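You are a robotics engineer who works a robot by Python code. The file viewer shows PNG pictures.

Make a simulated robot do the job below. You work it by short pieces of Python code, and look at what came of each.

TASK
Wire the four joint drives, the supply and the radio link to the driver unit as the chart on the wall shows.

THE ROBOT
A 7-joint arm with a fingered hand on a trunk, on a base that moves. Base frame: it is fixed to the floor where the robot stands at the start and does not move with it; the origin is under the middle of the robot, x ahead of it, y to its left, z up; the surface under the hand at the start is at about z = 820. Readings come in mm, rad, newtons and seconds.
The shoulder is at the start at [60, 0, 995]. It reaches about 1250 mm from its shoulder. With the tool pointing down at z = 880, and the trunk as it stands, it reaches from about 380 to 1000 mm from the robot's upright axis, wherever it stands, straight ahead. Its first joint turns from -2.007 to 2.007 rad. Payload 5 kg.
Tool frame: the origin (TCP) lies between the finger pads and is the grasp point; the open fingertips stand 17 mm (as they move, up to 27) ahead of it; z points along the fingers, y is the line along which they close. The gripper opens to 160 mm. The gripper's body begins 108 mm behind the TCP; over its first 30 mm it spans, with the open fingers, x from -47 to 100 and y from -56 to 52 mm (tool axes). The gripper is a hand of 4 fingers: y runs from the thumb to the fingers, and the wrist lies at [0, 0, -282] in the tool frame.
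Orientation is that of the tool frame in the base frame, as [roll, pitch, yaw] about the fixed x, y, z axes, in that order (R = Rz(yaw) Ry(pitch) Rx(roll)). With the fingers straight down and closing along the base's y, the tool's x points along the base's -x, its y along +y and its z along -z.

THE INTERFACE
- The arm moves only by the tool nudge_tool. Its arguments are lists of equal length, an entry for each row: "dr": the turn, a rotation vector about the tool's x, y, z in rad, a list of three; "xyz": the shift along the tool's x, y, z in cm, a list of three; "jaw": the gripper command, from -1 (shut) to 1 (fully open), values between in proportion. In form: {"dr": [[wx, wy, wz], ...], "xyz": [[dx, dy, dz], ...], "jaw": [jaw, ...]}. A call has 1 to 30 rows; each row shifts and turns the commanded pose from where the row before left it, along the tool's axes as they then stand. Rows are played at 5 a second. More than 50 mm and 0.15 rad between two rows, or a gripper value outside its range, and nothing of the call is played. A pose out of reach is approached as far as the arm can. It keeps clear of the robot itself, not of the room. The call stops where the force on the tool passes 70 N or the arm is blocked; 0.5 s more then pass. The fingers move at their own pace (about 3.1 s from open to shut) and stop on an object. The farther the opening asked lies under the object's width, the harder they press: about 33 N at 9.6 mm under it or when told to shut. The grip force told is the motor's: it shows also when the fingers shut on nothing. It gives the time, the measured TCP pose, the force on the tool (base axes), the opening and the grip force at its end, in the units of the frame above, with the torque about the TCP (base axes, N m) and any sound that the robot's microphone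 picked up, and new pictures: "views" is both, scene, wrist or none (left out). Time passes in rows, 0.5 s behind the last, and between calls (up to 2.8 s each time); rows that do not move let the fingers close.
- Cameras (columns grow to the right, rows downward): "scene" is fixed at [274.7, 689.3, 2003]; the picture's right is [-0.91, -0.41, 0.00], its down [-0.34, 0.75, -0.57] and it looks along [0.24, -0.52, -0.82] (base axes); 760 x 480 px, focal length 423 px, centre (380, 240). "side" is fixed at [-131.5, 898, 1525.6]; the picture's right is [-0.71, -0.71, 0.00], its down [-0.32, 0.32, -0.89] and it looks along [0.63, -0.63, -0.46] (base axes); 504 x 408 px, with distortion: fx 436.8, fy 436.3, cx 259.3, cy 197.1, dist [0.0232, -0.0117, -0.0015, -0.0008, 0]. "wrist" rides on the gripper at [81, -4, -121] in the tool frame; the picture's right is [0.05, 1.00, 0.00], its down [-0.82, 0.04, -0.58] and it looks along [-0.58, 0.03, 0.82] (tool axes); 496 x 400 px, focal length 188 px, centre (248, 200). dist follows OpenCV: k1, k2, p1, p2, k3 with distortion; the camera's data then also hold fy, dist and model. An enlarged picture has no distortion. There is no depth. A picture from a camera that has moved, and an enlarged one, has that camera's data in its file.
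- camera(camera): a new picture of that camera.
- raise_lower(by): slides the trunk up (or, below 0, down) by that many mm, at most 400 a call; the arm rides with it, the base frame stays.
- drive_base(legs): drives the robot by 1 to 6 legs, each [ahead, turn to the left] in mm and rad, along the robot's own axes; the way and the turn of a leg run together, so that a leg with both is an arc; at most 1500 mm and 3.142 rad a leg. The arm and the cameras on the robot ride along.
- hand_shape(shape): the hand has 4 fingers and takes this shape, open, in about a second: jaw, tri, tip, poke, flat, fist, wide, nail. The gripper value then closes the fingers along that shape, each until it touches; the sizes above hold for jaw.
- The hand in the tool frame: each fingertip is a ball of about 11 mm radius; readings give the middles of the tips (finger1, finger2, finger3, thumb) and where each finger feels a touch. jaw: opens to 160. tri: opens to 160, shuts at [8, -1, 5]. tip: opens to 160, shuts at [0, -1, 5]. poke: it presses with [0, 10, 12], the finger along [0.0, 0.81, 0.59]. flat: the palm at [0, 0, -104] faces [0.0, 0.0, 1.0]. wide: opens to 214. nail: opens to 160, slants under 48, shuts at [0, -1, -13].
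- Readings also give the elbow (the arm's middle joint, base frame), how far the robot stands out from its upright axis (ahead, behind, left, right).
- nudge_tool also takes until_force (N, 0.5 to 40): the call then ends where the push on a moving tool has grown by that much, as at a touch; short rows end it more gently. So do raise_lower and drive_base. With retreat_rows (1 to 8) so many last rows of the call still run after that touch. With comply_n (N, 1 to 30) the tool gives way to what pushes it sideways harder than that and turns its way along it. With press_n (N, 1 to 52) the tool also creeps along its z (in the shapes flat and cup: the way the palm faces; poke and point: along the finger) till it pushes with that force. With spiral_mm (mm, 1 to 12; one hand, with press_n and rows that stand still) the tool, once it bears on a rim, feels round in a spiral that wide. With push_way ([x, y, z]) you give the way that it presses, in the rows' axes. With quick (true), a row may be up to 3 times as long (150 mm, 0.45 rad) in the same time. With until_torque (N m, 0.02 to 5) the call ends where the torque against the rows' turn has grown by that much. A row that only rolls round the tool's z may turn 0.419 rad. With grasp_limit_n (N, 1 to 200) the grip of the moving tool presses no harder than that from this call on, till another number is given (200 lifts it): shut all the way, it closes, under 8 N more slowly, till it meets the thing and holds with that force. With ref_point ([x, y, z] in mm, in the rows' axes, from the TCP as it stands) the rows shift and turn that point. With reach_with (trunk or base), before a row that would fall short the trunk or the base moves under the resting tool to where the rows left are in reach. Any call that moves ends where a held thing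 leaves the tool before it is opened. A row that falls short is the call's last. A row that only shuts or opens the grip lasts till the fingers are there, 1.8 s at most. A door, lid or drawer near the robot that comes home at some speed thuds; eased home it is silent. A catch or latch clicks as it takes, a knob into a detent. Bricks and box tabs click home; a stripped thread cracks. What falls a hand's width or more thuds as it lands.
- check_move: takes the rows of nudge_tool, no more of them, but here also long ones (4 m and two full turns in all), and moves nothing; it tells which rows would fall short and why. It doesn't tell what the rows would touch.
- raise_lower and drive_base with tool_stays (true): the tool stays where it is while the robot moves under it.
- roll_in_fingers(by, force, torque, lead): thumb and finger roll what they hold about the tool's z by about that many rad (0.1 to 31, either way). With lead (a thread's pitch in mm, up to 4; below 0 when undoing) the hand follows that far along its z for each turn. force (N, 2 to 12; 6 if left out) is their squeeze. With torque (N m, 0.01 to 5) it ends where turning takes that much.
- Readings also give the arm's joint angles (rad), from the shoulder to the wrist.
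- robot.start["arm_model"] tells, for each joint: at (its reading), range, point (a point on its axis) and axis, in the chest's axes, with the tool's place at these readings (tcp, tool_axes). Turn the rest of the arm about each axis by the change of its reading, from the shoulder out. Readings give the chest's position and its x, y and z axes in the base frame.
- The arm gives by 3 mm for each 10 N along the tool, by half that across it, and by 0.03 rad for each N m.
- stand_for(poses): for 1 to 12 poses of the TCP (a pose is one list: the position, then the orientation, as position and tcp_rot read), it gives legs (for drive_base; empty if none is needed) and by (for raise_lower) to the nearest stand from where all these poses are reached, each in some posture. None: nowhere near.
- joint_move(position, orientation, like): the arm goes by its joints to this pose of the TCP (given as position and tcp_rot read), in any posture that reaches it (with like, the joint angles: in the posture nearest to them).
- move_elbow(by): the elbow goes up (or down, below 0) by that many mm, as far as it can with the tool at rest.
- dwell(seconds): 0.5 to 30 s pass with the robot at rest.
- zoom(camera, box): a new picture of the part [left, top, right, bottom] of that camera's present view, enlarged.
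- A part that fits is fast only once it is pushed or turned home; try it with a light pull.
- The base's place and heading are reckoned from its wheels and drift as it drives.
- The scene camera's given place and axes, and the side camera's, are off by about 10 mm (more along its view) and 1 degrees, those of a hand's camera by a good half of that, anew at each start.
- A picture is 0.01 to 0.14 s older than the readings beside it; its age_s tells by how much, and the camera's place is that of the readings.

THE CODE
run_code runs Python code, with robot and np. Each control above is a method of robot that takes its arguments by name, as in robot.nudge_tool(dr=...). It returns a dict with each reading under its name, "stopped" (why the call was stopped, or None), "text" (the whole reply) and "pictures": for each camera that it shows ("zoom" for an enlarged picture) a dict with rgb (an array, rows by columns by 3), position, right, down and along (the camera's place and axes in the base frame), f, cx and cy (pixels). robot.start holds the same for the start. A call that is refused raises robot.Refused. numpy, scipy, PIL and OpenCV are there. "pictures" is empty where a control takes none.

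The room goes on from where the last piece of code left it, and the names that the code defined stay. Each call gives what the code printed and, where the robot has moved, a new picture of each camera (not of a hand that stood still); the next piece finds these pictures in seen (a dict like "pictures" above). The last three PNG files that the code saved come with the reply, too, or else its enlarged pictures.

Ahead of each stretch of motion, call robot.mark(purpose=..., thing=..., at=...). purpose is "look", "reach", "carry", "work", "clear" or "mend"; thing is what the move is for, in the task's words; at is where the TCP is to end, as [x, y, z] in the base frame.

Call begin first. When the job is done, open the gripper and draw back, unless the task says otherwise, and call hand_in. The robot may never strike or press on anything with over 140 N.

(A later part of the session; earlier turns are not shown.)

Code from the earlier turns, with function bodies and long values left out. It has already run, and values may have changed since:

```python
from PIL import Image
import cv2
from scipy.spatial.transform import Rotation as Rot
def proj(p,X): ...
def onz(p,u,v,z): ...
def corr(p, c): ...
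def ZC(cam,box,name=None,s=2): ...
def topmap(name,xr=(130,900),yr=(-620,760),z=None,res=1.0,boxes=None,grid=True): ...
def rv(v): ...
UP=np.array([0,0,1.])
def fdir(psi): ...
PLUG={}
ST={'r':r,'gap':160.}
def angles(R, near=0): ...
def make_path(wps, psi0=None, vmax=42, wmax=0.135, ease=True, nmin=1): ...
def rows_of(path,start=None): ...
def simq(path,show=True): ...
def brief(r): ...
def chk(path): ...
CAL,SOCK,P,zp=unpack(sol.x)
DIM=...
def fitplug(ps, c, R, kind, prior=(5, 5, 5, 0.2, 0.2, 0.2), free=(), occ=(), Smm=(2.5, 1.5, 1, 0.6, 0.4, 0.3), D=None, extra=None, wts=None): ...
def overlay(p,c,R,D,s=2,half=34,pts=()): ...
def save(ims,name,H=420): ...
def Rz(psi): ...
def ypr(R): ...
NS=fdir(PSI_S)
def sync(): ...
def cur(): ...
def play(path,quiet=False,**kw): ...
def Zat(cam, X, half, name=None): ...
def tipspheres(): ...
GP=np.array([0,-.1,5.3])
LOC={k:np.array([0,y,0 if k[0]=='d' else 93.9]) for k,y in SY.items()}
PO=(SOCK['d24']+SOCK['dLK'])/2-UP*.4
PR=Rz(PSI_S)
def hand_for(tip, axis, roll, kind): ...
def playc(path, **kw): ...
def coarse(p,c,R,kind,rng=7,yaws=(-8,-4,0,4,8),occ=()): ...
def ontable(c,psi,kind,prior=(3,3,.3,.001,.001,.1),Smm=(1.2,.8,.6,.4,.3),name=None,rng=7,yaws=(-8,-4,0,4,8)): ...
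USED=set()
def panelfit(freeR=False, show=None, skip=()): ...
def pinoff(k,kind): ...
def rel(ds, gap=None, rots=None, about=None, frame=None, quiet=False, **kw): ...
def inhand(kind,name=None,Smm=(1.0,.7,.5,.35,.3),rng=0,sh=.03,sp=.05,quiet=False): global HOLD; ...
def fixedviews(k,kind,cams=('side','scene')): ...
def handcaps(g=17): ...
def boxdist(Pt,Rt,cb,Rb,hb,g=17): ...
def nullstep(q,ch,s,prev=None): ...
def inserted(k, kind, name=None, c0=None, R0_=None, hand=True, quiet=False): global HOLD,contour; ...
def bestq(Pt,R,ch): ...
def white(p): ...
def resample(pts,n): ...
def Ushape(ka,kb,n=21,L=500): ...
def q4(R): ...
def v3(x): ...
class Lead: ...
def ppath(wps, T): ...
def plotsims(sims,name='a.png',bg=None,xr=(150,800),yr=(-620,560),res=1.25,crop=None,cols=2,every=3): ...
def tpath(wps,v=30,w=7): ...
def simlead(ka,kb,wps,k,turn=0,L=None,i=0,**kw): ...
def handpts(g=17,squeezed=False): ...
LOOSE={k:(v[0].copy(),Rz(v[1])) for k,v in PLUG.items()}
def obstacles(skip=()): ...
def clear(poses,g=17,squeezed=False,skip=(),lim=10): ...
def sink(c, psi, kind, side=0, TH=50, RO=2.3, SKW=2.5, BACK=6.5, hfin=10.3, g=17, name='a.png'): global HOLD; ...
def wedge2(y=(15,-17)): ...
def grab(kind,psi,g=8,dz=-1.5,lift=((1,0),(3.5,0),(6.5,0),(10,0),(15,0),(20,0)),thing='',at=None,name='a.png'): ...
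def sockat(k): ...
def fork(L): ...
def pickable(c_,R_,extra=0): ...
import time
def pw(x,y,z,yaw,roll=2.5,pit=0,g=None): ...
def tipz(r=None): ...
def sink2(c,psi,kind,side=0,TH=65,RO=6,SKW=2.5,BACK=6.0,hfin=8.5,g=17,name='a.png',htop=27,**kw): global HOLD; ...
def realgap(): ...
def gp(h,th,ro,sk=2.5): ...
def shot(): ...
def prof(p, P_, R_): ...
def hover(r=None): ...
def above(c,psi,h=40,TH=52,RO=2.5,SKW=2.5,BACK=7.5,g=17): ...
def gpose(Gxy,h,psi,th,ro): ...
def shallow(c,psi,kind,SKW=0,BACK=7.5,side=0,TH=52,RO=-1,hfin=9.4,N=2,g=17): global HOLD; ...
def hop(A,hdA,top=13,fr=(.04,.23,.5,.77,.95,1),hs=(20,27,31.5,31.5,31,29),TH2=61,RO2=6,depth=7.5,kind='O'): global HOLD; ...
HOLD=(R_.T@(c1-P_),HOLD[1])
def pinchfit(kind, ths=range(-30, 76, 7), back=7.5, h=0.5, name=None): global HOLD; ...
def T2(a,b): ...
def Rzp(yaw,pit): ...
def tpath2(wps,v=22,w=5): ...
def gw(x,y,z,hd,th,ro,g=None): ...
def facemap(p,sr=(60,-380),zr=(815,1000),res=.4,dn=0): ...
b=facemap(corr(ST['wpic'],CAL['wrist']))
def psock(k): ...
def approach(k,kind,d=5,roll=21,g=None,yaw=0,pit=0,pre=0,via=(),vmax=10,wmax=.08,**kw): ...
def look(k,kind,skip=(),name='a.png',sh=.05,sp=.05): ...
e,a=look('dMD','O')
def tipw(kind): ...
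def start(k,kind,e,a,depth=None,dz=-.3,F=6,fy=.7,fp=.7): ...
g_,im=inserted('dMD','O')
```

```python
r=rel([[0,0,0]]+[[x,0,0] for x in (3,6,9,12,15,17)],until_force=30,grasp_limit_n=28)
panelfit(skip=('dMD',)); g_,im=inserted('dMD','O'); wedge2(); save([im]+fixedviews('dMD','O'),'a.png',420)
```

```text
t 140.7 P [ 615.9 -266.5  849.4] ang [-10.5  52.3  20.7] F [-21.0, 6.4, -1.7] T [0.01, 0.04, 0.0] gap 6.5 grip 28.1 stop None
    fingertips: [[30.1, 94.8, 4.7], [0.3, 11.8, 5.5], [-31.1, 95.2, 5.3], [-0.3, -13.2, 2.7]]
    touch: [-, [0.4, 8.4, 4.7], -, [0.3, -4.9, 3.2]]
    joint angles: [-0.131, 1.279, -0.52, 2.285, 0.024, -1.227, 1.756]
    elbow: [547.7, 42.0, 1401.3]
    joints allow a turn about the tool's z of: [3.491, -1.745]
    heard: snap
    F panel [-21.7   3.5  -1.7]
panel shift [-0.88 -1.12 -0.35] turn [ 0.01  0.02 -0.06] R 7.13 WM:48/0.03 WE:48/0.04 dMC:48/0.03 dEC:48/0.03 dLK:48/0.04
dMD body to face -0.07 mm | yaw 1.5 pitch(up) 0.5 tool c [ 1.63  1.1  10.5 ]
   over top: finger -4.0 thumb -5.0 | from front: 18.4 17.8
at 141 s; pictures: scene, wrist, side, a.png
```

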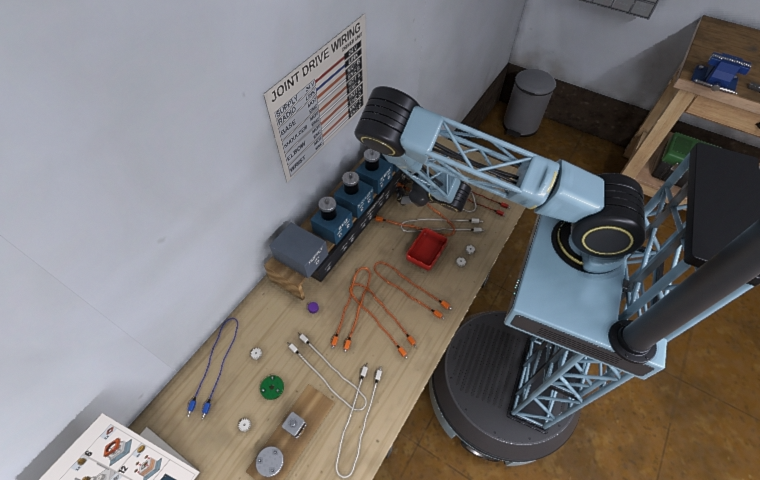

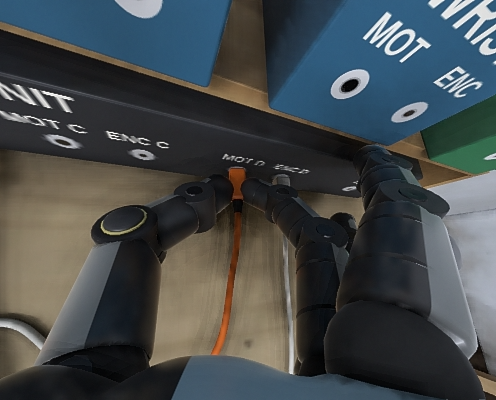

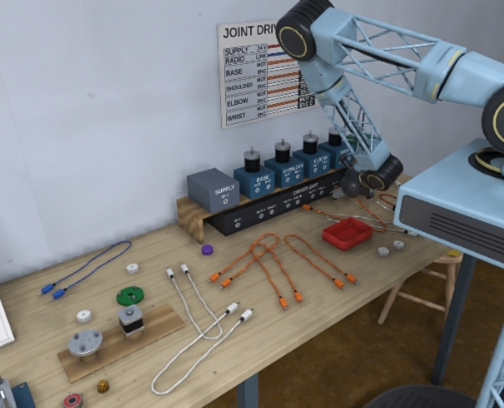

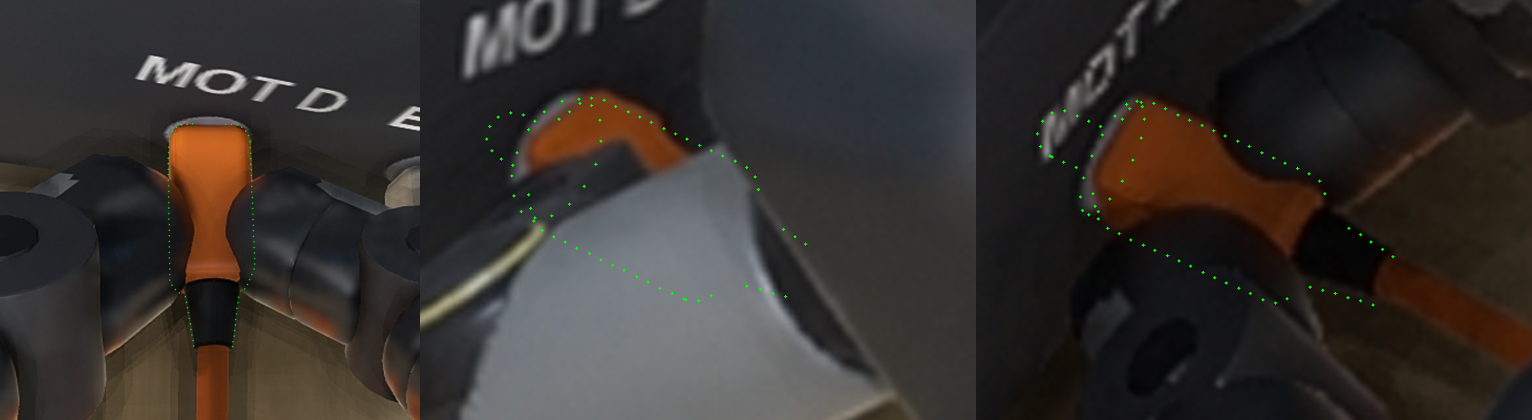

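```python
robot.mark(purpose='work',thing='orange plug in driver MOT D: light pull',at=sockat('dMD'))
r=rel([[-4,0,0],[-8,0,0],[-11,0,0],[-12.5,0,0],[-12.5,0,0],[-12.5,0,0]])
panelfit(skip=('dMD',)); g_,im=inserted('dMD','O'); save([im],'a.png',420)
```

```text
t 142.0 P [ 615.  -265.2  849.5] ang [-10.6  52.8  20.7] F [1.7, 2.1, -2.9] T [0.01, 0.02, -0.04] gap 6.2 grip 27.9 stop None
    mean force: [1.2, 0.79, -3.17]
    fingertips: [[30.1, 94.8, 4.7], [0.3, 11.8, 5.5], [-31.1, 95.2, 5.3], [-0.3, -13.2, 2.7]]
    touch: [-, [0.4, 7.4, 4.7], -, [-0.3, -5.2, 3.0]]
    joint angles: [-0.124, 1.283, -0.518, 2.29, 0.024, -1.248, 1.752]
    elbow: [548.4, 41.0, 1399.0]
    joints allow a turn about the tool's z of: [3.491, -1.745]
    F panel [ 1.1  0.9 -3.2]
panel shift [-0.86 -0.61 -0.52] turn [-0.06  0.02 -0.12] R 7.13 WM:48/0.03 WE:48/0.04 dMC:48/0.04 dEC:48/0.03 dLK:48/0.04
dMD body to face -0.14 mm | yaw 2.0 pitch(up) 1.5 tool c [ 1.91  0.84 11.85]
at 142 s; pictures: scene, wrist, side, a.png
```

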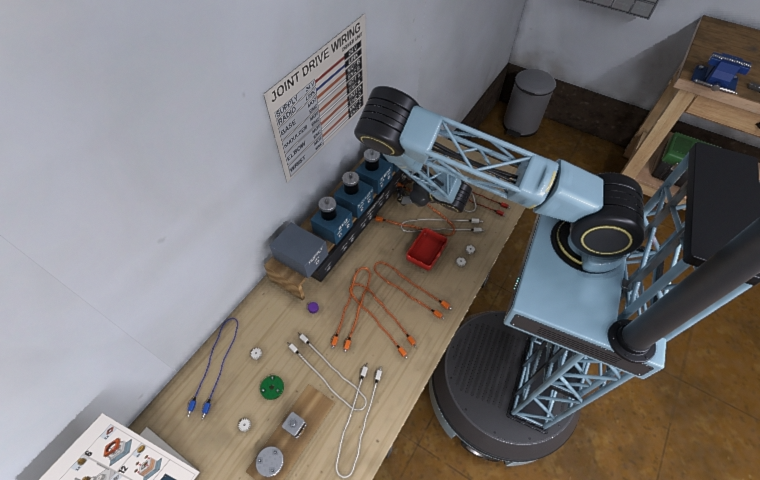

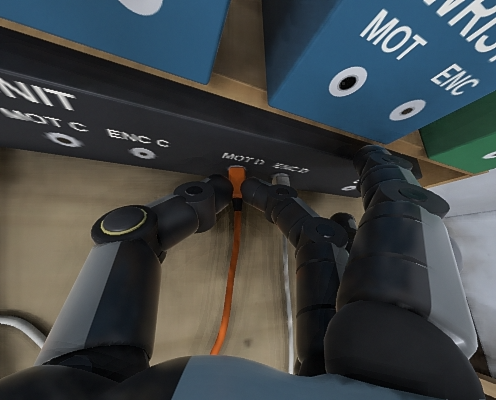

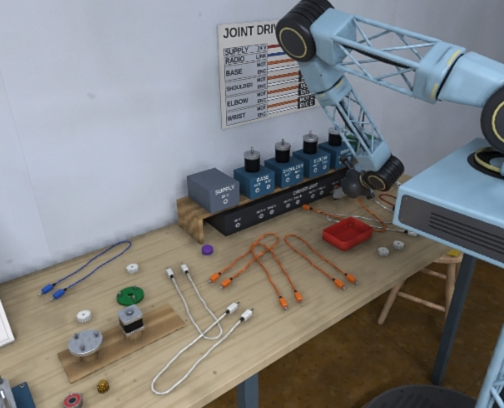

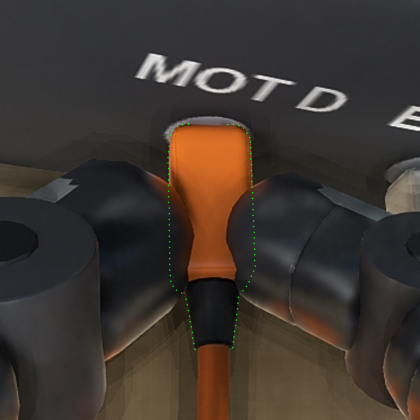

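```python
r=rel([[-2,0,.5],[-2,0,.5],[-2,0,.5]])
panelfit(skip=('dMD',)); g_,im=inserted('dMD','O')
def findplug(c,psi,kind,cams=('scene','side'),rng=10,yaws=(-16,-8,0,8,16),pit=.001):
    c=np.array([c[0],c[1],826.7]); ps=[Zat(cam,c,40) for cam in cams]
    c0,R0_=coarse(ps[0],c,Rz(psi),kind,rng=rng,yaws=yaws)
    cc,RR,_=fitplug(ps,c0,R0_,kind,prior=(4,4,.5 if pit<.01 else 3,pit,pit,.15),Smm=(2,1.2,.8,.6))
    print('found',cc.round(1),ypr(RR).round(1)); return cc,ypr(RR)[0],[overlay(p,cc,RR,DIM[kind]) for p in ps]
base=corr(robot.camera(camera='scene')['pictures']['scene'],CAL['scene']); X=onz(base,379,218,826.7); print(X)
ca,psia,ims=findplug(X,20,'O'); save(ims,'b.png',400)
topmap('a.png',xr=(230,720),yr=(-560,200),res=.75);
```

```text
t 142.7 P [ 614.7 -265.   849.7] ang [-10.6  52.8  20.8] F [5.3, -1.3, -2.5] T [-0.02, 0.03, -0.01] gap 6.1 grip 27.9 stop None
    mean force: [5.58, -0.94, -2.65]
    fingertips: [[30.1, 94.8, 4.7], [0.3, 11.8, 5.5], [-31.1, 95.2, 5.3], [-0.3, -13.2, 2.7]]
    touch: [-, [0.2, 8.6, 5.7], -, [0.6, -5.1, 4.6]]
    joint angles: [-0.126, 1.283, -0.517, 2.292, 0.026, -1.25, 1.752]
    elbow: [548.4, 41.0, 1399.0]
    joints allow a turn about the tool's z of: [3.491, -1.745]
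    F panel [ 5.7 -0.2 -2.6]
panel shift [-0.77 -0.56 -0.57] turn [-0.06  0.01 -0.12] R 7.13 WM:48/0.03 WE:48/0.04 dMC:48/0.04 dEC:48/0.03 dLK:48/0.03
dMD body to face -0.18 mm | yaw 2.2 pitch(up) 2.2 tool c [ 1.79  0.88 12.4 ]
[ 640.7286 -116.6929  826.7   ]
found [ 637.6 -112.5  826.9] [10.  0.  0.]
at 143 s; pictures: scene, wrist, side, b.png, a.png
```

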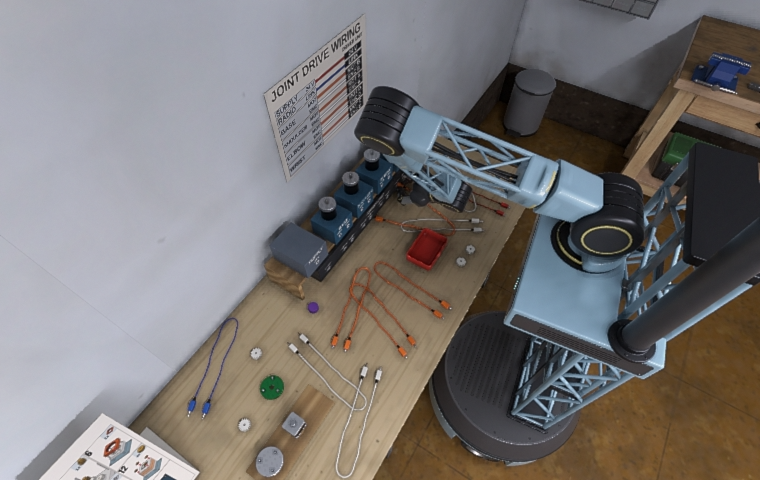

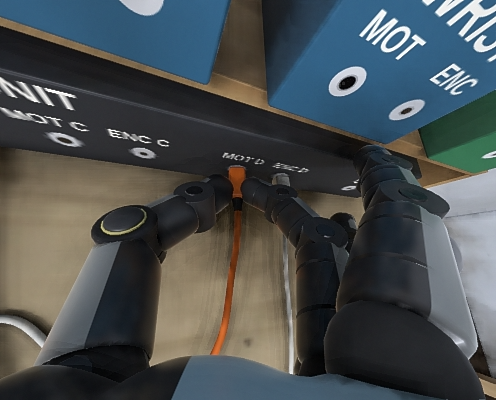

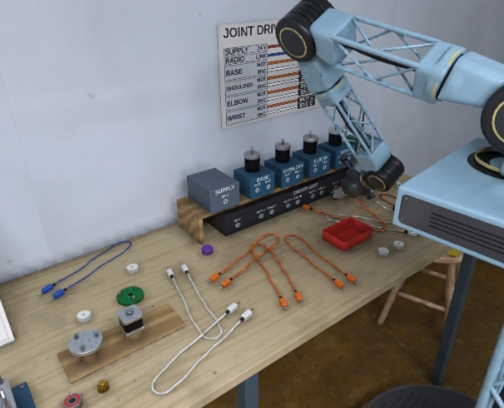

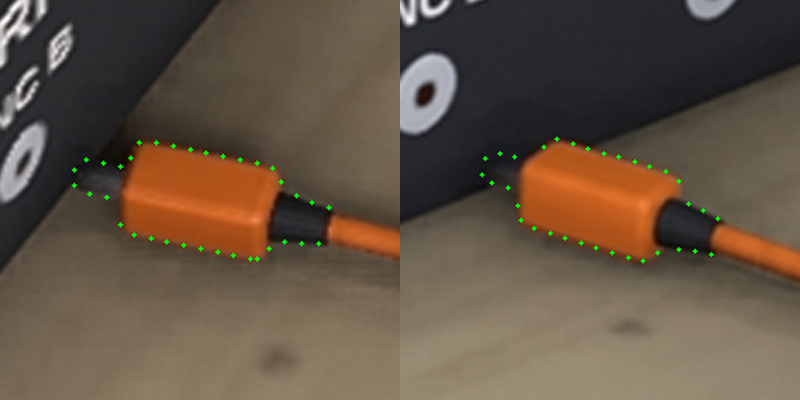

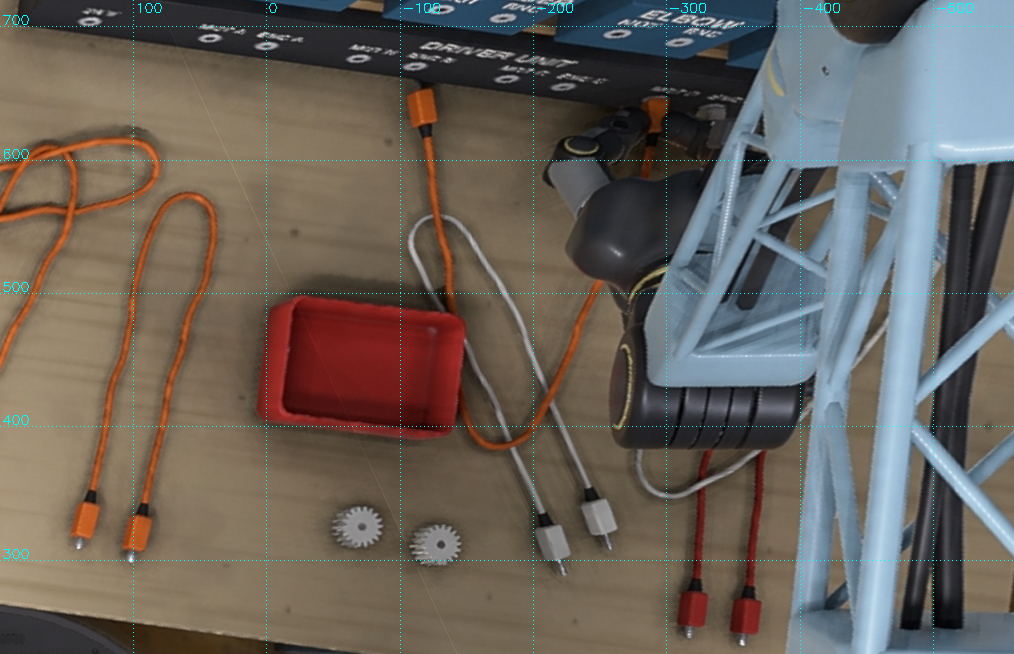

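```python
USED.add('dMD'); LOOSE['O1a']=(ca,Rz(psia))
cb,psib,i1=findplug(PLUG['W2b'][0],-160,'W',cams=('scene',),rng=5,yaws=(-4,0,4))
ca2,psia2,i2=findplug(PLUG['W2a'][0],-160,'W',cams=('scene',),rng=5,yaws=(-4,0,4))
ch=np.array(ST['r']['chest position'])
for nm,c_,ps in (('W2b',cb,psib),('W2a',ca2,psia2)):
  for sk in (-15,-8,0,5,10):
    G=c_-fdir(ps)*7.5; pose=gpose(G,14.5,ps-sk,52,2); q,e=bestq(*pose,ch)
    print(nm,sk,clear([pose],skip=('table',nm),lim=12),(pose[0]+pose[1]@[-30,124,-14]).round(),q.round(2),round(e,4))
p=ZC('scene',[430,200,500,280]); Image.fromarray(p['rgb']).save('a.png')
```

```text
found [ 313.5 -210.3  826.7] [-159.7    0.    -0. ]
found [ 332.7 -244.9  826.7] [-159.3    0.    -0. ]
W2b -15 {'gear1/f3': 10.2, 'gear2/f3': 3.9, 'W2a/tnail': 7.5, 'W2a/ttip': 0.4} [276. -87. 827.] [ 0.27  1.12  0.09  2.15  2.21 -0.89  1.71] 0.0
W2b -8 {'tray/f3': 9.4, 'gear1/f3': 2.4, 'gear2/f3': 4.4, 'W2a/tDIP': 11.0, 'W2a/tnail': 8.7, 'W2a/tmid': 9.0, 'W2a/ttip': -1.1} [291. -82. 827.] [ 0.47  1.14  0.25  2.11  2.17 -1.03  1.79] 0.0
W2b 0 {'tray/f3': 3.3, 'gear1/f3': -6.8, 'gear2/f3': 8.3, 'W2a/tDIP': 7.3, 'W2a/tnail': 10.4, 'W2a/tmid': 5.7, 'W2a/ttip': -2.5} [309. -79. 827.] [ 0.53  1.15  0.26  2.06  2.26 -1.05  1.77] 0.0
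W2b 5 {'tray/f3': -0.6, 'gear1/f3': -12.4, 'W2a/tDIP': 5.0, 'W2a/tnail': 11.4, 'W2a/tmid': 4.0, 'W2a/ttip': -3.1} [320. -79. 827.] [ 0.57  1.15  0.27  2.04  2.31 -1.06  1.77] 0.0
W2b 10 {'tray/f3': -4.6, 'gear1/f3': -11.5, 'W2a/tDIP': 2.3, 'W2a/tmid': 2.5, 'W2a/ttip': -3.3} [331. -79. 827.] [ 0.61  1.15  0.28  2.02  2.36 -1.07  1.77] 0.0
W2a -15 {'tray/f3': 11.0, 'gear2/f3': -14.1, 'W2b/fDIP': 0.7, 'W2b/ftip': -1.7, 'W2b/fmid': 2.4} [ 294. -122.  827.] [ 0.32  1.12  0.08  2.09  2.19 -0.93  1.65] 0.0
W2a -8 {'tray/f3': 7.9, 'gear2/f3': -15.9, 'W2b/fDIP': 4.4, 'W2b/ftip': -1.7, 'W2b/fmid': 4.2} [ 309. -117.  827.] [ 0.51  1.14  0.24  2.05  2.16 -1.06  1.72] 0.0
W2a 0 {'tray/f3': 4.6, 'gear2/f3': -11.3, 'W2b/fDIP': 8.9, 'W2b/ftip': -0.4, 'W2b/fmid': 7.4} [ 327. -114.  827.] [ 0.57  1.15  0.26  2.    2.25 -1.09  1.71] 0.0
W2a 5 {'tray/f3': 2.4, 'gear2/f3': -0.9, 'W2b/fDIP': 11.3, 'W2b/ftip': 1.0, 'W2b/fmid': 9.8} [ 338. -113.  827.] [ 0.6   1.15  0.27  1.97  2.3  -1.1   1.71] 0.0
W2a 10 {'tray/f3': -0.6, 'gear2/f3': 9.8, 'W2b/ftip': 2.2} [ 350. -114.  827.] [ 0.64  1.16  0.28  1.95  2.35 -1.11  1.71] 0.0
at 143 s; pictures: a.png
```

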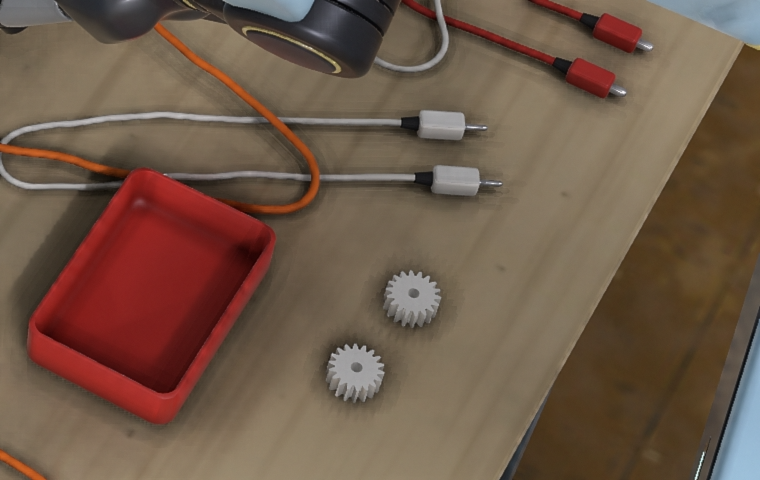

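```python
def vpose(c,psi,h,TH=0,RO=0,BACK=7.5,side=0):
    G=c-fdir(psi)*BACK+np.cross(UP,fdir(psi))*side; return gpose(G,h,psi,TH,RO)
for nm,c_,ps in (('W2b',cb,psib),('O1a',ca,-5),('O2a',PLUG['O2a'][0],166),('W1a',LOOSE['W1a'][0],-35),('mid',np.array([540,-50,826.]),-5),('O3a',PLUG['O3a'][0],149),('O4b',PLUG['O4b'][0],99),('W3a',PLUG['W3a'][0],-19),('Rb',PLUG['Rb'][0],171)):
    pose=vpose(c_,ps,13); q,e=bestq(*pose,ch); print(nm,q.round(2),round(e,4),clear([pose],skip=('table',nm),lim=6))
P_,R_=cur(); a0=angles(R_); G0=P_+R_@GP
wps=[(P_-NS*22+UP*12,*a0,20),gw(*(G0-NS*70+UP*70),-25,45,14,20),gw(400,-215,930,-105,18,4,18),(vpose(cb,psib,45)[0],psib,0,0,17)]
path=make_path(wps,vmax=40); print(len(path)); o=simq(path); print(clear(path,lim=5,skip=('dMD','dMDboot')))
chk(path)
```

```text
W2b [ 1.24  1.01  0.54  2.53  0.99 -0.55  2.52] 0.0 {'W2a/ttip': -1.2}
O1a [ 0.65  1.04  0.56  1.96  1.96 -0.51 -0.7 ] 0.0 {'panel/f1': -17.1, 'panel/wrist': -17.2, 'panel/palm': -20.4, 'panel/cam': -38.9, 'motors/f1': 4.9, 'motors/wrist': 4.0, 'motors/palm': 1.6, 'motors/cam': -50.4}
O2a [-0.81  1.   -0.42  2.57 -0.72 -0.55 -0.11] 0.1468 {'O2b/ftip': -0.8}
W1a [ 1.3   1.13  0.64  1.76  2.05 -0.66 -0.96] 0.0 {}
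mid [-0.02  0.88 -0.13  2.22  1.18  0.11  0.41] 9 {}
O3a [-0.89  0.89 -0.24  2.39 -1.   -0.22  0.69] 0.0 {'O3b/ftip': 2.0}
O4b [-1.12  1.07 -0.62  1.98 -1.88 -0.56  2.56] 0.0001 {'O4a/ftip': -1.8}
W3a [-0.09  1.19  0.69  1.64  2.07 -0.73  0.08] 0.0 {'W3b/ttip': -1.0}
Rb [ 1.47  0.97  0.49  2.43  1.14 -0.44  2.6 ] 0.0 {'Ra/ttip': -1.3}
25
[[-0.1   1.27 -0.49  2.33  0.03 -1.29  1.72  0.  ]
 [-0.04  0.98 -0.41  2.48  0.1  -1.01  1.72  0.  ]
 [-0.03  0.84 -0.31  2.5   0.42 -0.69  1.73  0.  ]
 [-0.05  0.77 -0.3   2.47  0.81 -0.42  1.68  0.  ]
 [-0.19  0.77 -0.48  2.44  1.28 -0.12  1.56  0.  ]
 [-0.45  0.93 -0.86  2.44  1.34  0.35  1.84  0.  ]
 [-0.33  0.93 -0.85  2.47  1.44  0.47  1.99  0.  ]
 [-0.12  0.94 -0.74  2.52  1.74  0.52  1.94  0.  ]
 [-0.01  0.99 -0.68  2.56  2.    0.61  1.87  0.  ]]
[-0.01  0.99 -0.68  2.56  2.    0.61  1.87  0.  ] max step 0.27
{}
25 rows; every row is in reach
fingertips at the last pose, as now bent (base frame): [[256.0, -130.0, 869.0], [313.0, -197.0, 868.0], [313.0, -109.0, 869.0], [322.0, -221.0, 871.0]]
at 143 s; pictures: scene, wrist, side
```

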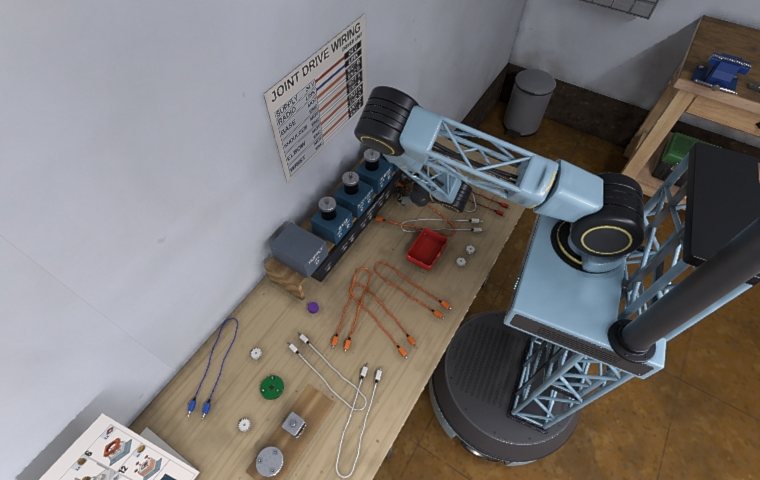

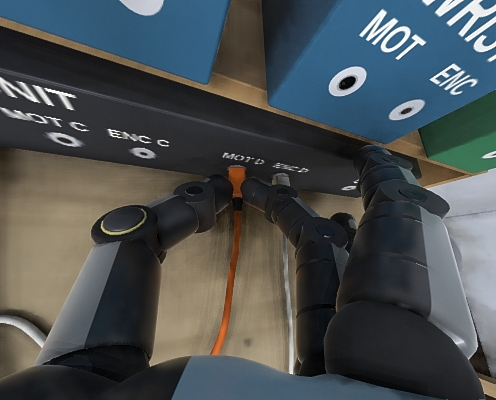

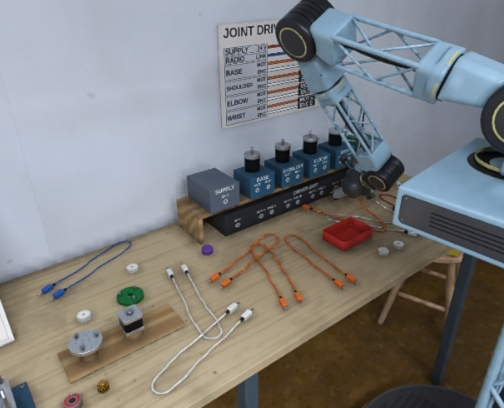

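```python
def release(k,g=20,back=1.7):
    robot.mark(purpose='clear',thing='plug in '+k,at=(np.array(sockat(k))-NS*25+UP*12).round().tolist())
    return rel([[back,0,0],[back,0,0],[back,0,0]],gap=[ST['gap'],g,g],quiet=True,grasp_limit_n=2)
r=release('dMD'); brief(r)
P_,R_=cur(); a0=angles(R_); G0=P_+R_@GP
robot.mark(purpose='reach',thing='white lead, plug for driver ENC C',at=vpose(cb,psib,13)[0].round().tolist())
wps=[(P_-NS*20+UP*13,*a0,20),gw(*(G0-NS*70+UP*70),-25,45,14,20),gw(400,-215,930,-105,18,4,20),(vpose(cb,psib,45)[0],psib,0,0,20)]
path=make_path(wps,vmax=40); r=play(path)
cb,psib,im=ontable(cb,psib,'W',rng=6); ca2,psia2,im2=ontable(ca2,psia2,'W',rng=6); save([im,im2],'a.png',450)
```

```text
t 144.6 P [ 613.7 -265.   851.8] ang [-10.7  52.8  20.8] F [-0.6, -0.4, 0.1] T [-0.04, 0.04, 0.0] gap 20.3 grip 0.0 stop None
    mean force: [-0.23, -0.18, -0.16]
    fingertips: [[30.2, 124.8, -14.6], [-0.3, 20.9, 6.1], [-30.6, 123.9, -14.0], [-0.6, -22.9, 3.9]]
    joint angles: [-0.126, 1.281, -0.517, 2.293, 0.026, -1.25, 1.751]
    elbow: [548.4, 41.0, 1399.0]
    joints allow a turn about the tool's z of: [3.491, -1.745]
t 150.9 P [ 317.9 -209.1  872. ] ang [-159.7    0.5    0.1] F [0.0, -0.2, -0.2] T [0.02, -0.02, 0.0] gap 20.3 grip 0.1 stop None
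    fingertips: [[30.2, 123.4, -13.0], [-0.3, 20.9, 6.1], [-30.6, 124.0, -14.6], [-0.6, -22.9, 3.9]]
    joint angles: [1.084, 0.86, 0.41, 2.555, 0.963, -0.384, 2.623]
    elbow: [263.1, -349.9, 1592.3]
    joints allow a turn about the tool's z of: [0.873, -6.283]
    off aim [-2.18 -0.77  2.37] [ 0.02  0.5  -0.09]
on table [ 313.42 -211.14  826.86] [-160.5   -0.    -0. ]
on table [ 332.53 -245.73  826.93] [-160.   -0.   -0.]
at 151 s; pictures: scene, wrist, side, a.png
```

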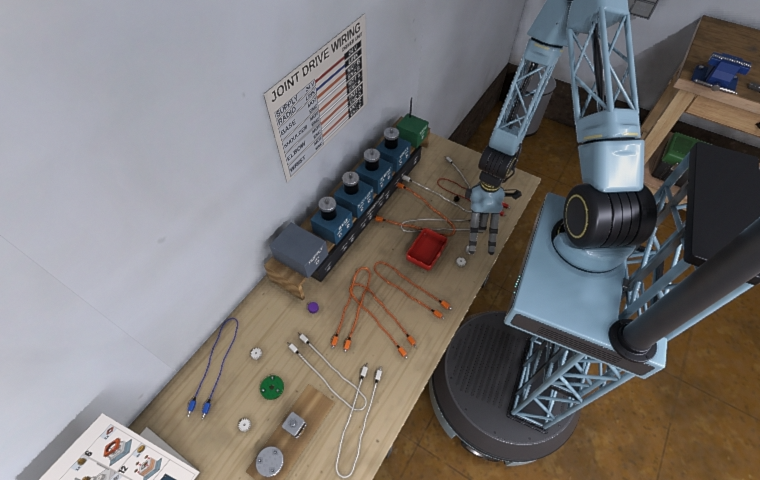

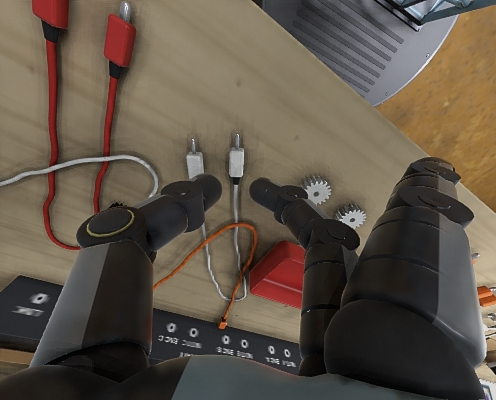

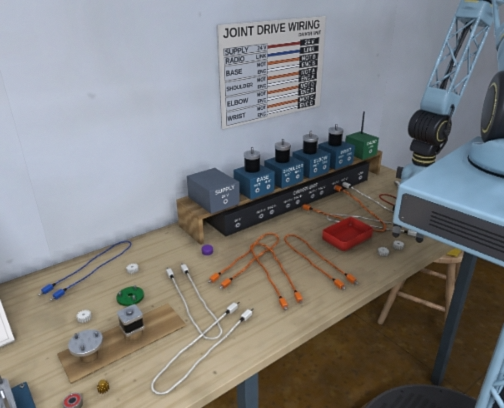

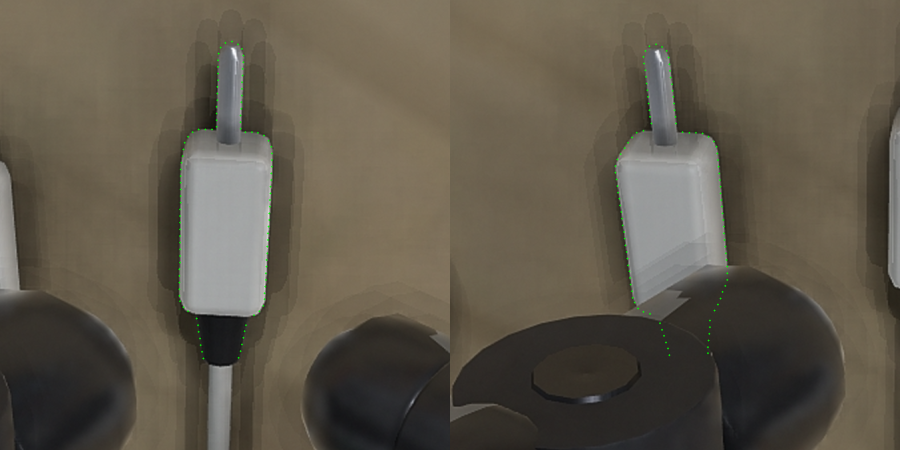

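```python
def go(path,quiet=False,**kw):
    # rows from the tracked commanded pose
    rows=rows_of(path,ST['cmd']); n=len(path); k=int(np.ceil(n/30)); m=int(np.ceil(n/k))
    for i in range(0,n,m):
        r=robot.nudge_tool(**{a:b[i:i+m] for a,b in rows.items()},**kw); ST['r']=r; ST['gap']=path[min(i+m,n)-1][2]
        if r['stopped']: break
    sync(); ST['cmd']=cur() if r['stopped'] else path[-1][:2]
    if not quiet: brief(r); print('    off aim',(ST['P']-path[-1][0]).round(2),np.degrees(Rot.from_matrix(ST['R']@path[-1][1].T).as_rotvec()).round(2))
    return r
ST['cmd']=path[-1][:2]
def flatfit(c,psi,kind,rng=4,pr=.003):
    global HOLD
    P_,R_=cur(); p=Zat('wrist',c,36); occ=tipspheres(); c0,R0_=coarse(p,c,Rz(psi),kind,rng=rng,occ=occ,yaws=(-6,-3,0,3,6))
    cc,RR,_=fitplug([p],c0,R0_,kind,prior=(3,3,.5,pr,pr,.1),occ=occ,Smm=(1,.7,.5,.35,.3))
    HOLD=(R_.T@(cc-P_),R_.T@RR); print('plug',cc.round(1),ypr(RR).round(1),'tool c',HOLD[0].round(2),'h by touch',hover()); wedge2()
    return cc,RR,overlay(p,cc,RR,DIM[kind])
def vpick(c,psi,kind,side=0,TH=0,RO=0,BACK=7.5,SKW=0,hfin=11.7,N=2,g=16.8):
    left=np.cross(UP,fdir(psi)); G=c-fdir(psi)*BACK; sg=np.clip(side,-1.3,1.3); hd=psi-SKW
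    P_,R_=ST['cmd']; top,Rt=gpose(G+left*sg,26,hd,TH,RO); w=Rot.from_matrix(R_.T@Rt).as_rotvec(); n=max(1,int(np.ceil(max(np.linalg.norm(top-P_)/12,np.linalg.norm(w)/.08))))
    path=[(P_+(top-P_)*(i+1)/n,R_@rv(w*(i+1)/n),g) for i in range(n)]
    path+=[(*gpose(G+left*l,h,hd,TH,RO),gg) for h,l,gg in ((19.5,sg,g),(14.5,side,g),(hfin,side,g),(hfin,side,g),(hfin,side,6),(hfin,side,6),(hfin,side,6))]
    r=go(path,grasp_limit_n=N); ST['G']=(G+left*side,hd,TH); tipz()
    return flatfit(c+left*side,psi,kind)
cc,RR,im=vpick(cb,psib,'W',side=-1.5); save([im],'a.png',450)
```

```text
t 153.6 P [ 318.  -207.6  838.9] ang [-160.6    0.4    0.3] F [0.0, 0.2, 0.6] T [0.0, 0.01, -0.01] gap 9.5 grip 2.0 stop None
    mean force: [-0.18, -0.17, 0.31]
    fingertips: [[29.9, 117.0, -8.6], [0.5, 17.0, 5.9], [-29.8, 115.4, -7.5], [-0.1, -17.9, 3.9]]
    touch: [-, [-0.5, 6.3, 6.3], -, [-0.3, -7.2, 6.2]]
    joint angles: [1.117, 0.969, 0.428, 2.524, 0.895, -0.459, 2.67]
    elbow: [264.5, -380.7, 1547.0]
    joints allow a turn about the tool's z of: [0.873, -6.283]
    off aim [-1.06  1.47  1.  ] [ 0.04  0.63 -0.15]
   tip heights f1 27.4 f2 12.2 f3 25.7 thumb 14.0
plug [ 313.2 -207.6  826.1] [-161.    -0.1   -0. ] tool c [ 5.92  0.   12.16] h by touch [0.4, 2.3]
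   over top: finger -0.4 thumb 1.5 | from front: 18.9 19.1
at 154 s; pictures: scene, wrist, side, a.png
```

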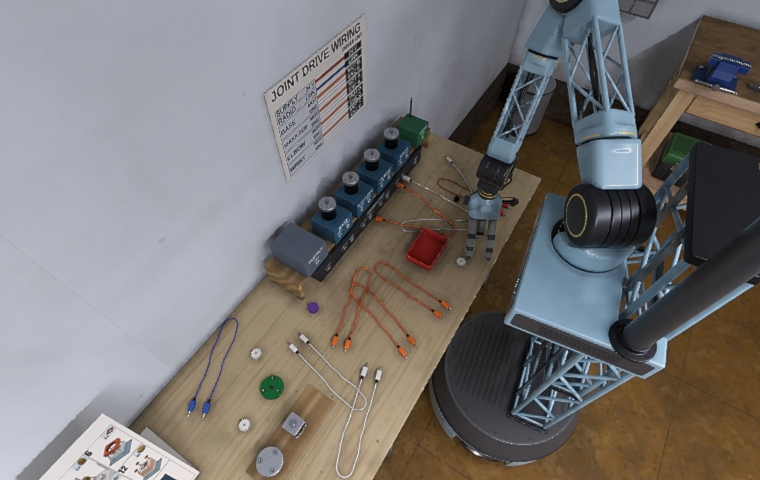

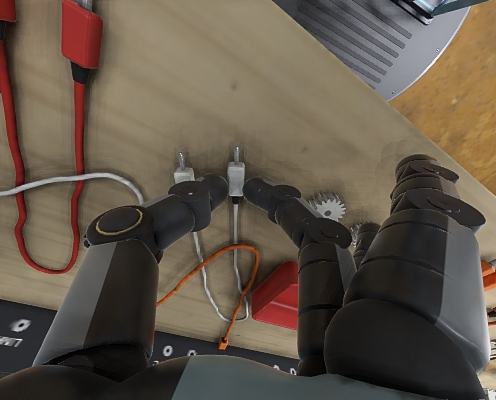

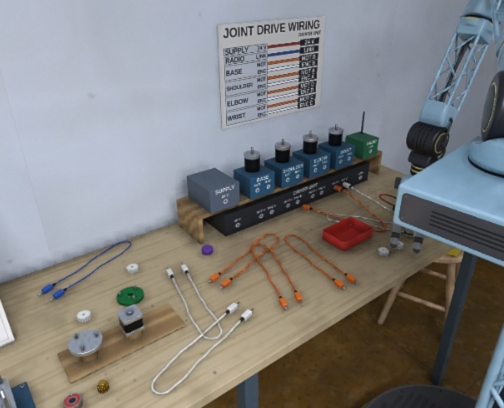

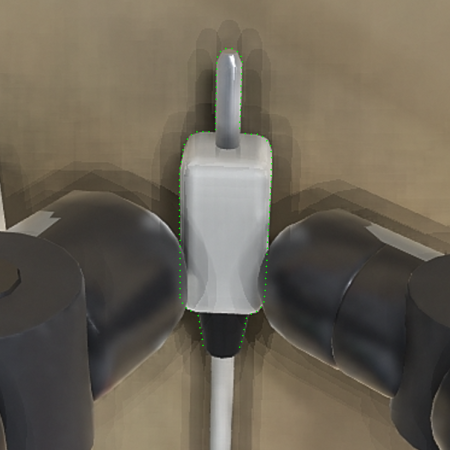

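```python
def vhop(A,hdA,kind,top=13,hend=18.8,fr=(.03,.25,.65,.95,1),hs=(19,28,30.5,30,27.5)):
    G,hd,TH=ST['G']; off=cur()[0]-ST['cmd'][0]; A=np.array([A[0]-off[0],A[1]-off[1],G[2]]); path=[(*gpose(G,14,hd,TH,0),6)]
    for i,(f_,h) in enumerate(zip(fr,hs)): path.append((*gpose(G+(A-G)*f_,h+(top-13)*(i>0),hd+(hdA-hd)*f_,TH,0),6))
    for h in (hend+5.5,hend+2.3,hend,hend): path.append((*gpose(A,h,hdA,TH,0),6))
    r=go(path); tipz(); ST['G']=(A,hdA,TH)
    if r['stopped']: return None,None,None
    P_,R_=cur(); c1=P_+R_@GP+fdir(hdA)*6.5; c1[2]=820.2+top+6.5
    return flatfit(c1,hdA,kind,pr=.02)
robot.mark(purpose='reach',thing='white plug: rest it on its twin to grip its flat sides',at=[336,-244,845])
cc,RR,im=vhop(ca2-fdir(psia2)*4,psia2,'W'); save([im],'a.png',450)
```

```text
t 156.0 P [ 336.4 -244.   845.7] ang [-160.1    0.5    0.1] F [0.1, 0.4, 0.5] T [0.01, 0.01, 0.02] gap 8.8 grip 2.3 stop None
    fingertips: [[29.7, 116.4, -8.0], [0.0, 15.2, 5.8], [-29.3, 115.8, -8.0], [0.2, -16.2, 4.5]]
    touch: [-, [-0.1, 5.5, 5.6], -, [0.7, -7.4, 4.3]]
    joint angles: [1.065, 0.906, 0.342, 2.452, 0.995, -0.326, 2.548]
    elbow: [275.5, -355.6, 1572.7]
    joints allow a turn about the tool's z of: [1.047, -6.283]
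    off aim [-0.31  1.07  0.57] [-0.03  0.48 -0.19]
   tip heights f1 33.2 f2 18.9 f3 32.7 thumb 20.1
plug [ 331.  -246.9  839.3] [-158.3   -1.2   -1.2] tool c [ 6.41 -0.08  5.62] h by touch [-0.4, -0.0]
   over top: finger -7.2 thumb -4.5 | from front: 19.9 18.8
at 156 s; pictures: scene, wrist, side, a.png
```

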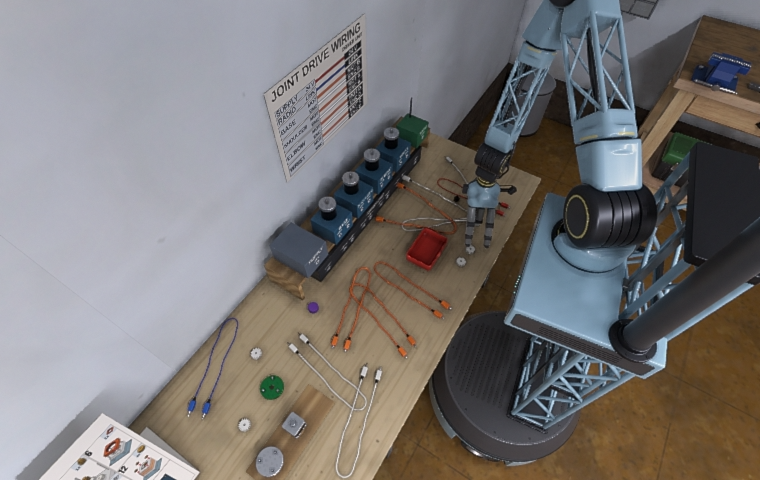

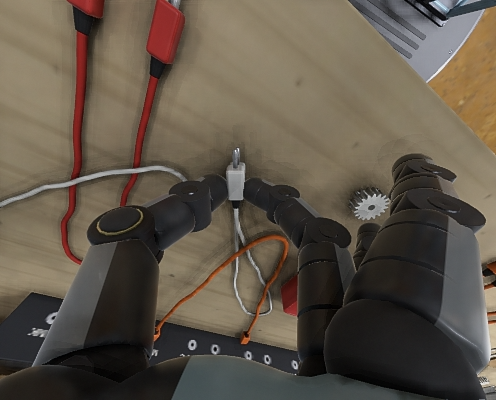

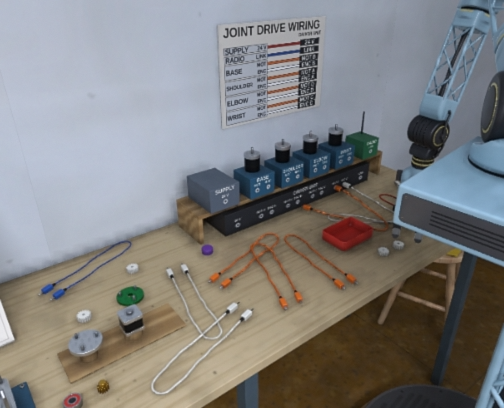

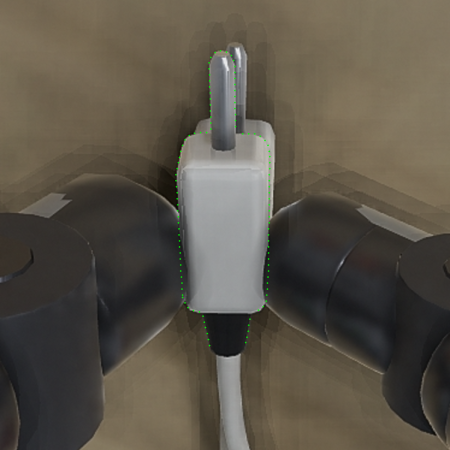

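```python
def o1run(**par):
    L=Lead('O1b','O1a',**par); L.run(0,tpath([(*PLUG['O1b'][0],-99),(520,-265,840,-105),(575,-280,852,-76)]))
    L.run(0,tpath2([(575,-280,852,-76,0),(548,-240,930,-83,10),(520,-190,1150,-90,45),(489,-108,1350,-95,53)],v=28)+[(np.array([489,-108,1350.]),Rzp(-95,53))]*15)
    a=L.pose(1)[0].round()
    L.run(0,tpath2([(489,-108,1350,-95,53),(519,-116,1368,-96,55),(548,-126,1358,-93,56),(530,-146,1271,-88,57)],v=15)+[(np.array([530,-146,1271.]),Rzp(-88,57))]*10)
    b=L.pose(1)[0].round(); ap=L.line()[10].round()
    L.run(0,tpath2([(530,-146,1271,-88,57),(513,-164,1106,-70,57),(545,-214,961,-40,57),(575,-256,873,-8,56),(584,-261,840,-5,17),(626,-269,844,-8,0)],v=26))
    c_,R_=L.pose(1); print(par,a,b,ap,'| final',c_.round(),ypr(R_).round(),L.line()[10].round()); return L
t0=time.time()
for k_ in (.004,.007,.012):
  for mu in (.2,.35):
    o1run(k=k_,c=.003,mp=.004,mu=mu)
print('real: [509 -52 841] [573 -107 839] [419 -108 1040] | [638 -112] 10 [383 -175]',time.time()-t0)
```

```text
{'k': 0.004, 'c': 0.003, 'mp': 0.004, 'mu': 0.2} [ 501. -121.  845.] [ 553. -101.  830.] [ 500. -113. 1013.] | final [595. -68. 827.] [43. -0.  0.] [ 372. -205.  822.]
{'k': 0.004, 'c': 0.003, 'mp': 0.004, 'mu': 0.35} [ 486. -148.  844.] [559. -98. 831.] [ 501. -113. 1013.] | final [584. -89. 827.] [43.  0. -0.] [ 366. -233.  822.]
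{'k': 0.007, 'c': 0.003, 'mp': 0.004, 'mu': 0.2} [509. -59. 847.] [626. -49. 835.] [ 459. -132. 1024.] | final [ 570. -125.  827.] [36.  0. -0.] [ 366. -289.  822.]
{'k': 0.007, 'c': 0.003, 'mp': 0.004, 'mu': 0.35} [510. -81. 847.] [ 565. -104.  837.] [ 408. -116. 1051.] | final [585. -96. 827.] [32.  0. -0.] [ 365. -239.  822.]
{'k': 0.012, 'c': 0.003, 'mp': 0.004, 'mu': 0.2} [513. -67. 854.] [ 619. -156.  841.] [ 452.  -79. 1032.] | final [ 633. -173.  827.] [2. 0. 0.] [ 374. -201.  822.]
{'k': 0.012, 'c': 0.003, 'mp': 0.004, 'mu': 0.35} [520. -61. 855.] [ 574. -107.  844.] [ 414.  -81. 1053.] | final [ 635. -165.  828.] [-9. -2. -6.] [ 379. -180.  822.]
real: [509 -52 841] [573 -107 839] [419 -108 1040] | [638 -112] 10 [383 -175] 27.812304496765137
at 156 s; pictures: none, as the robot has not moved
```

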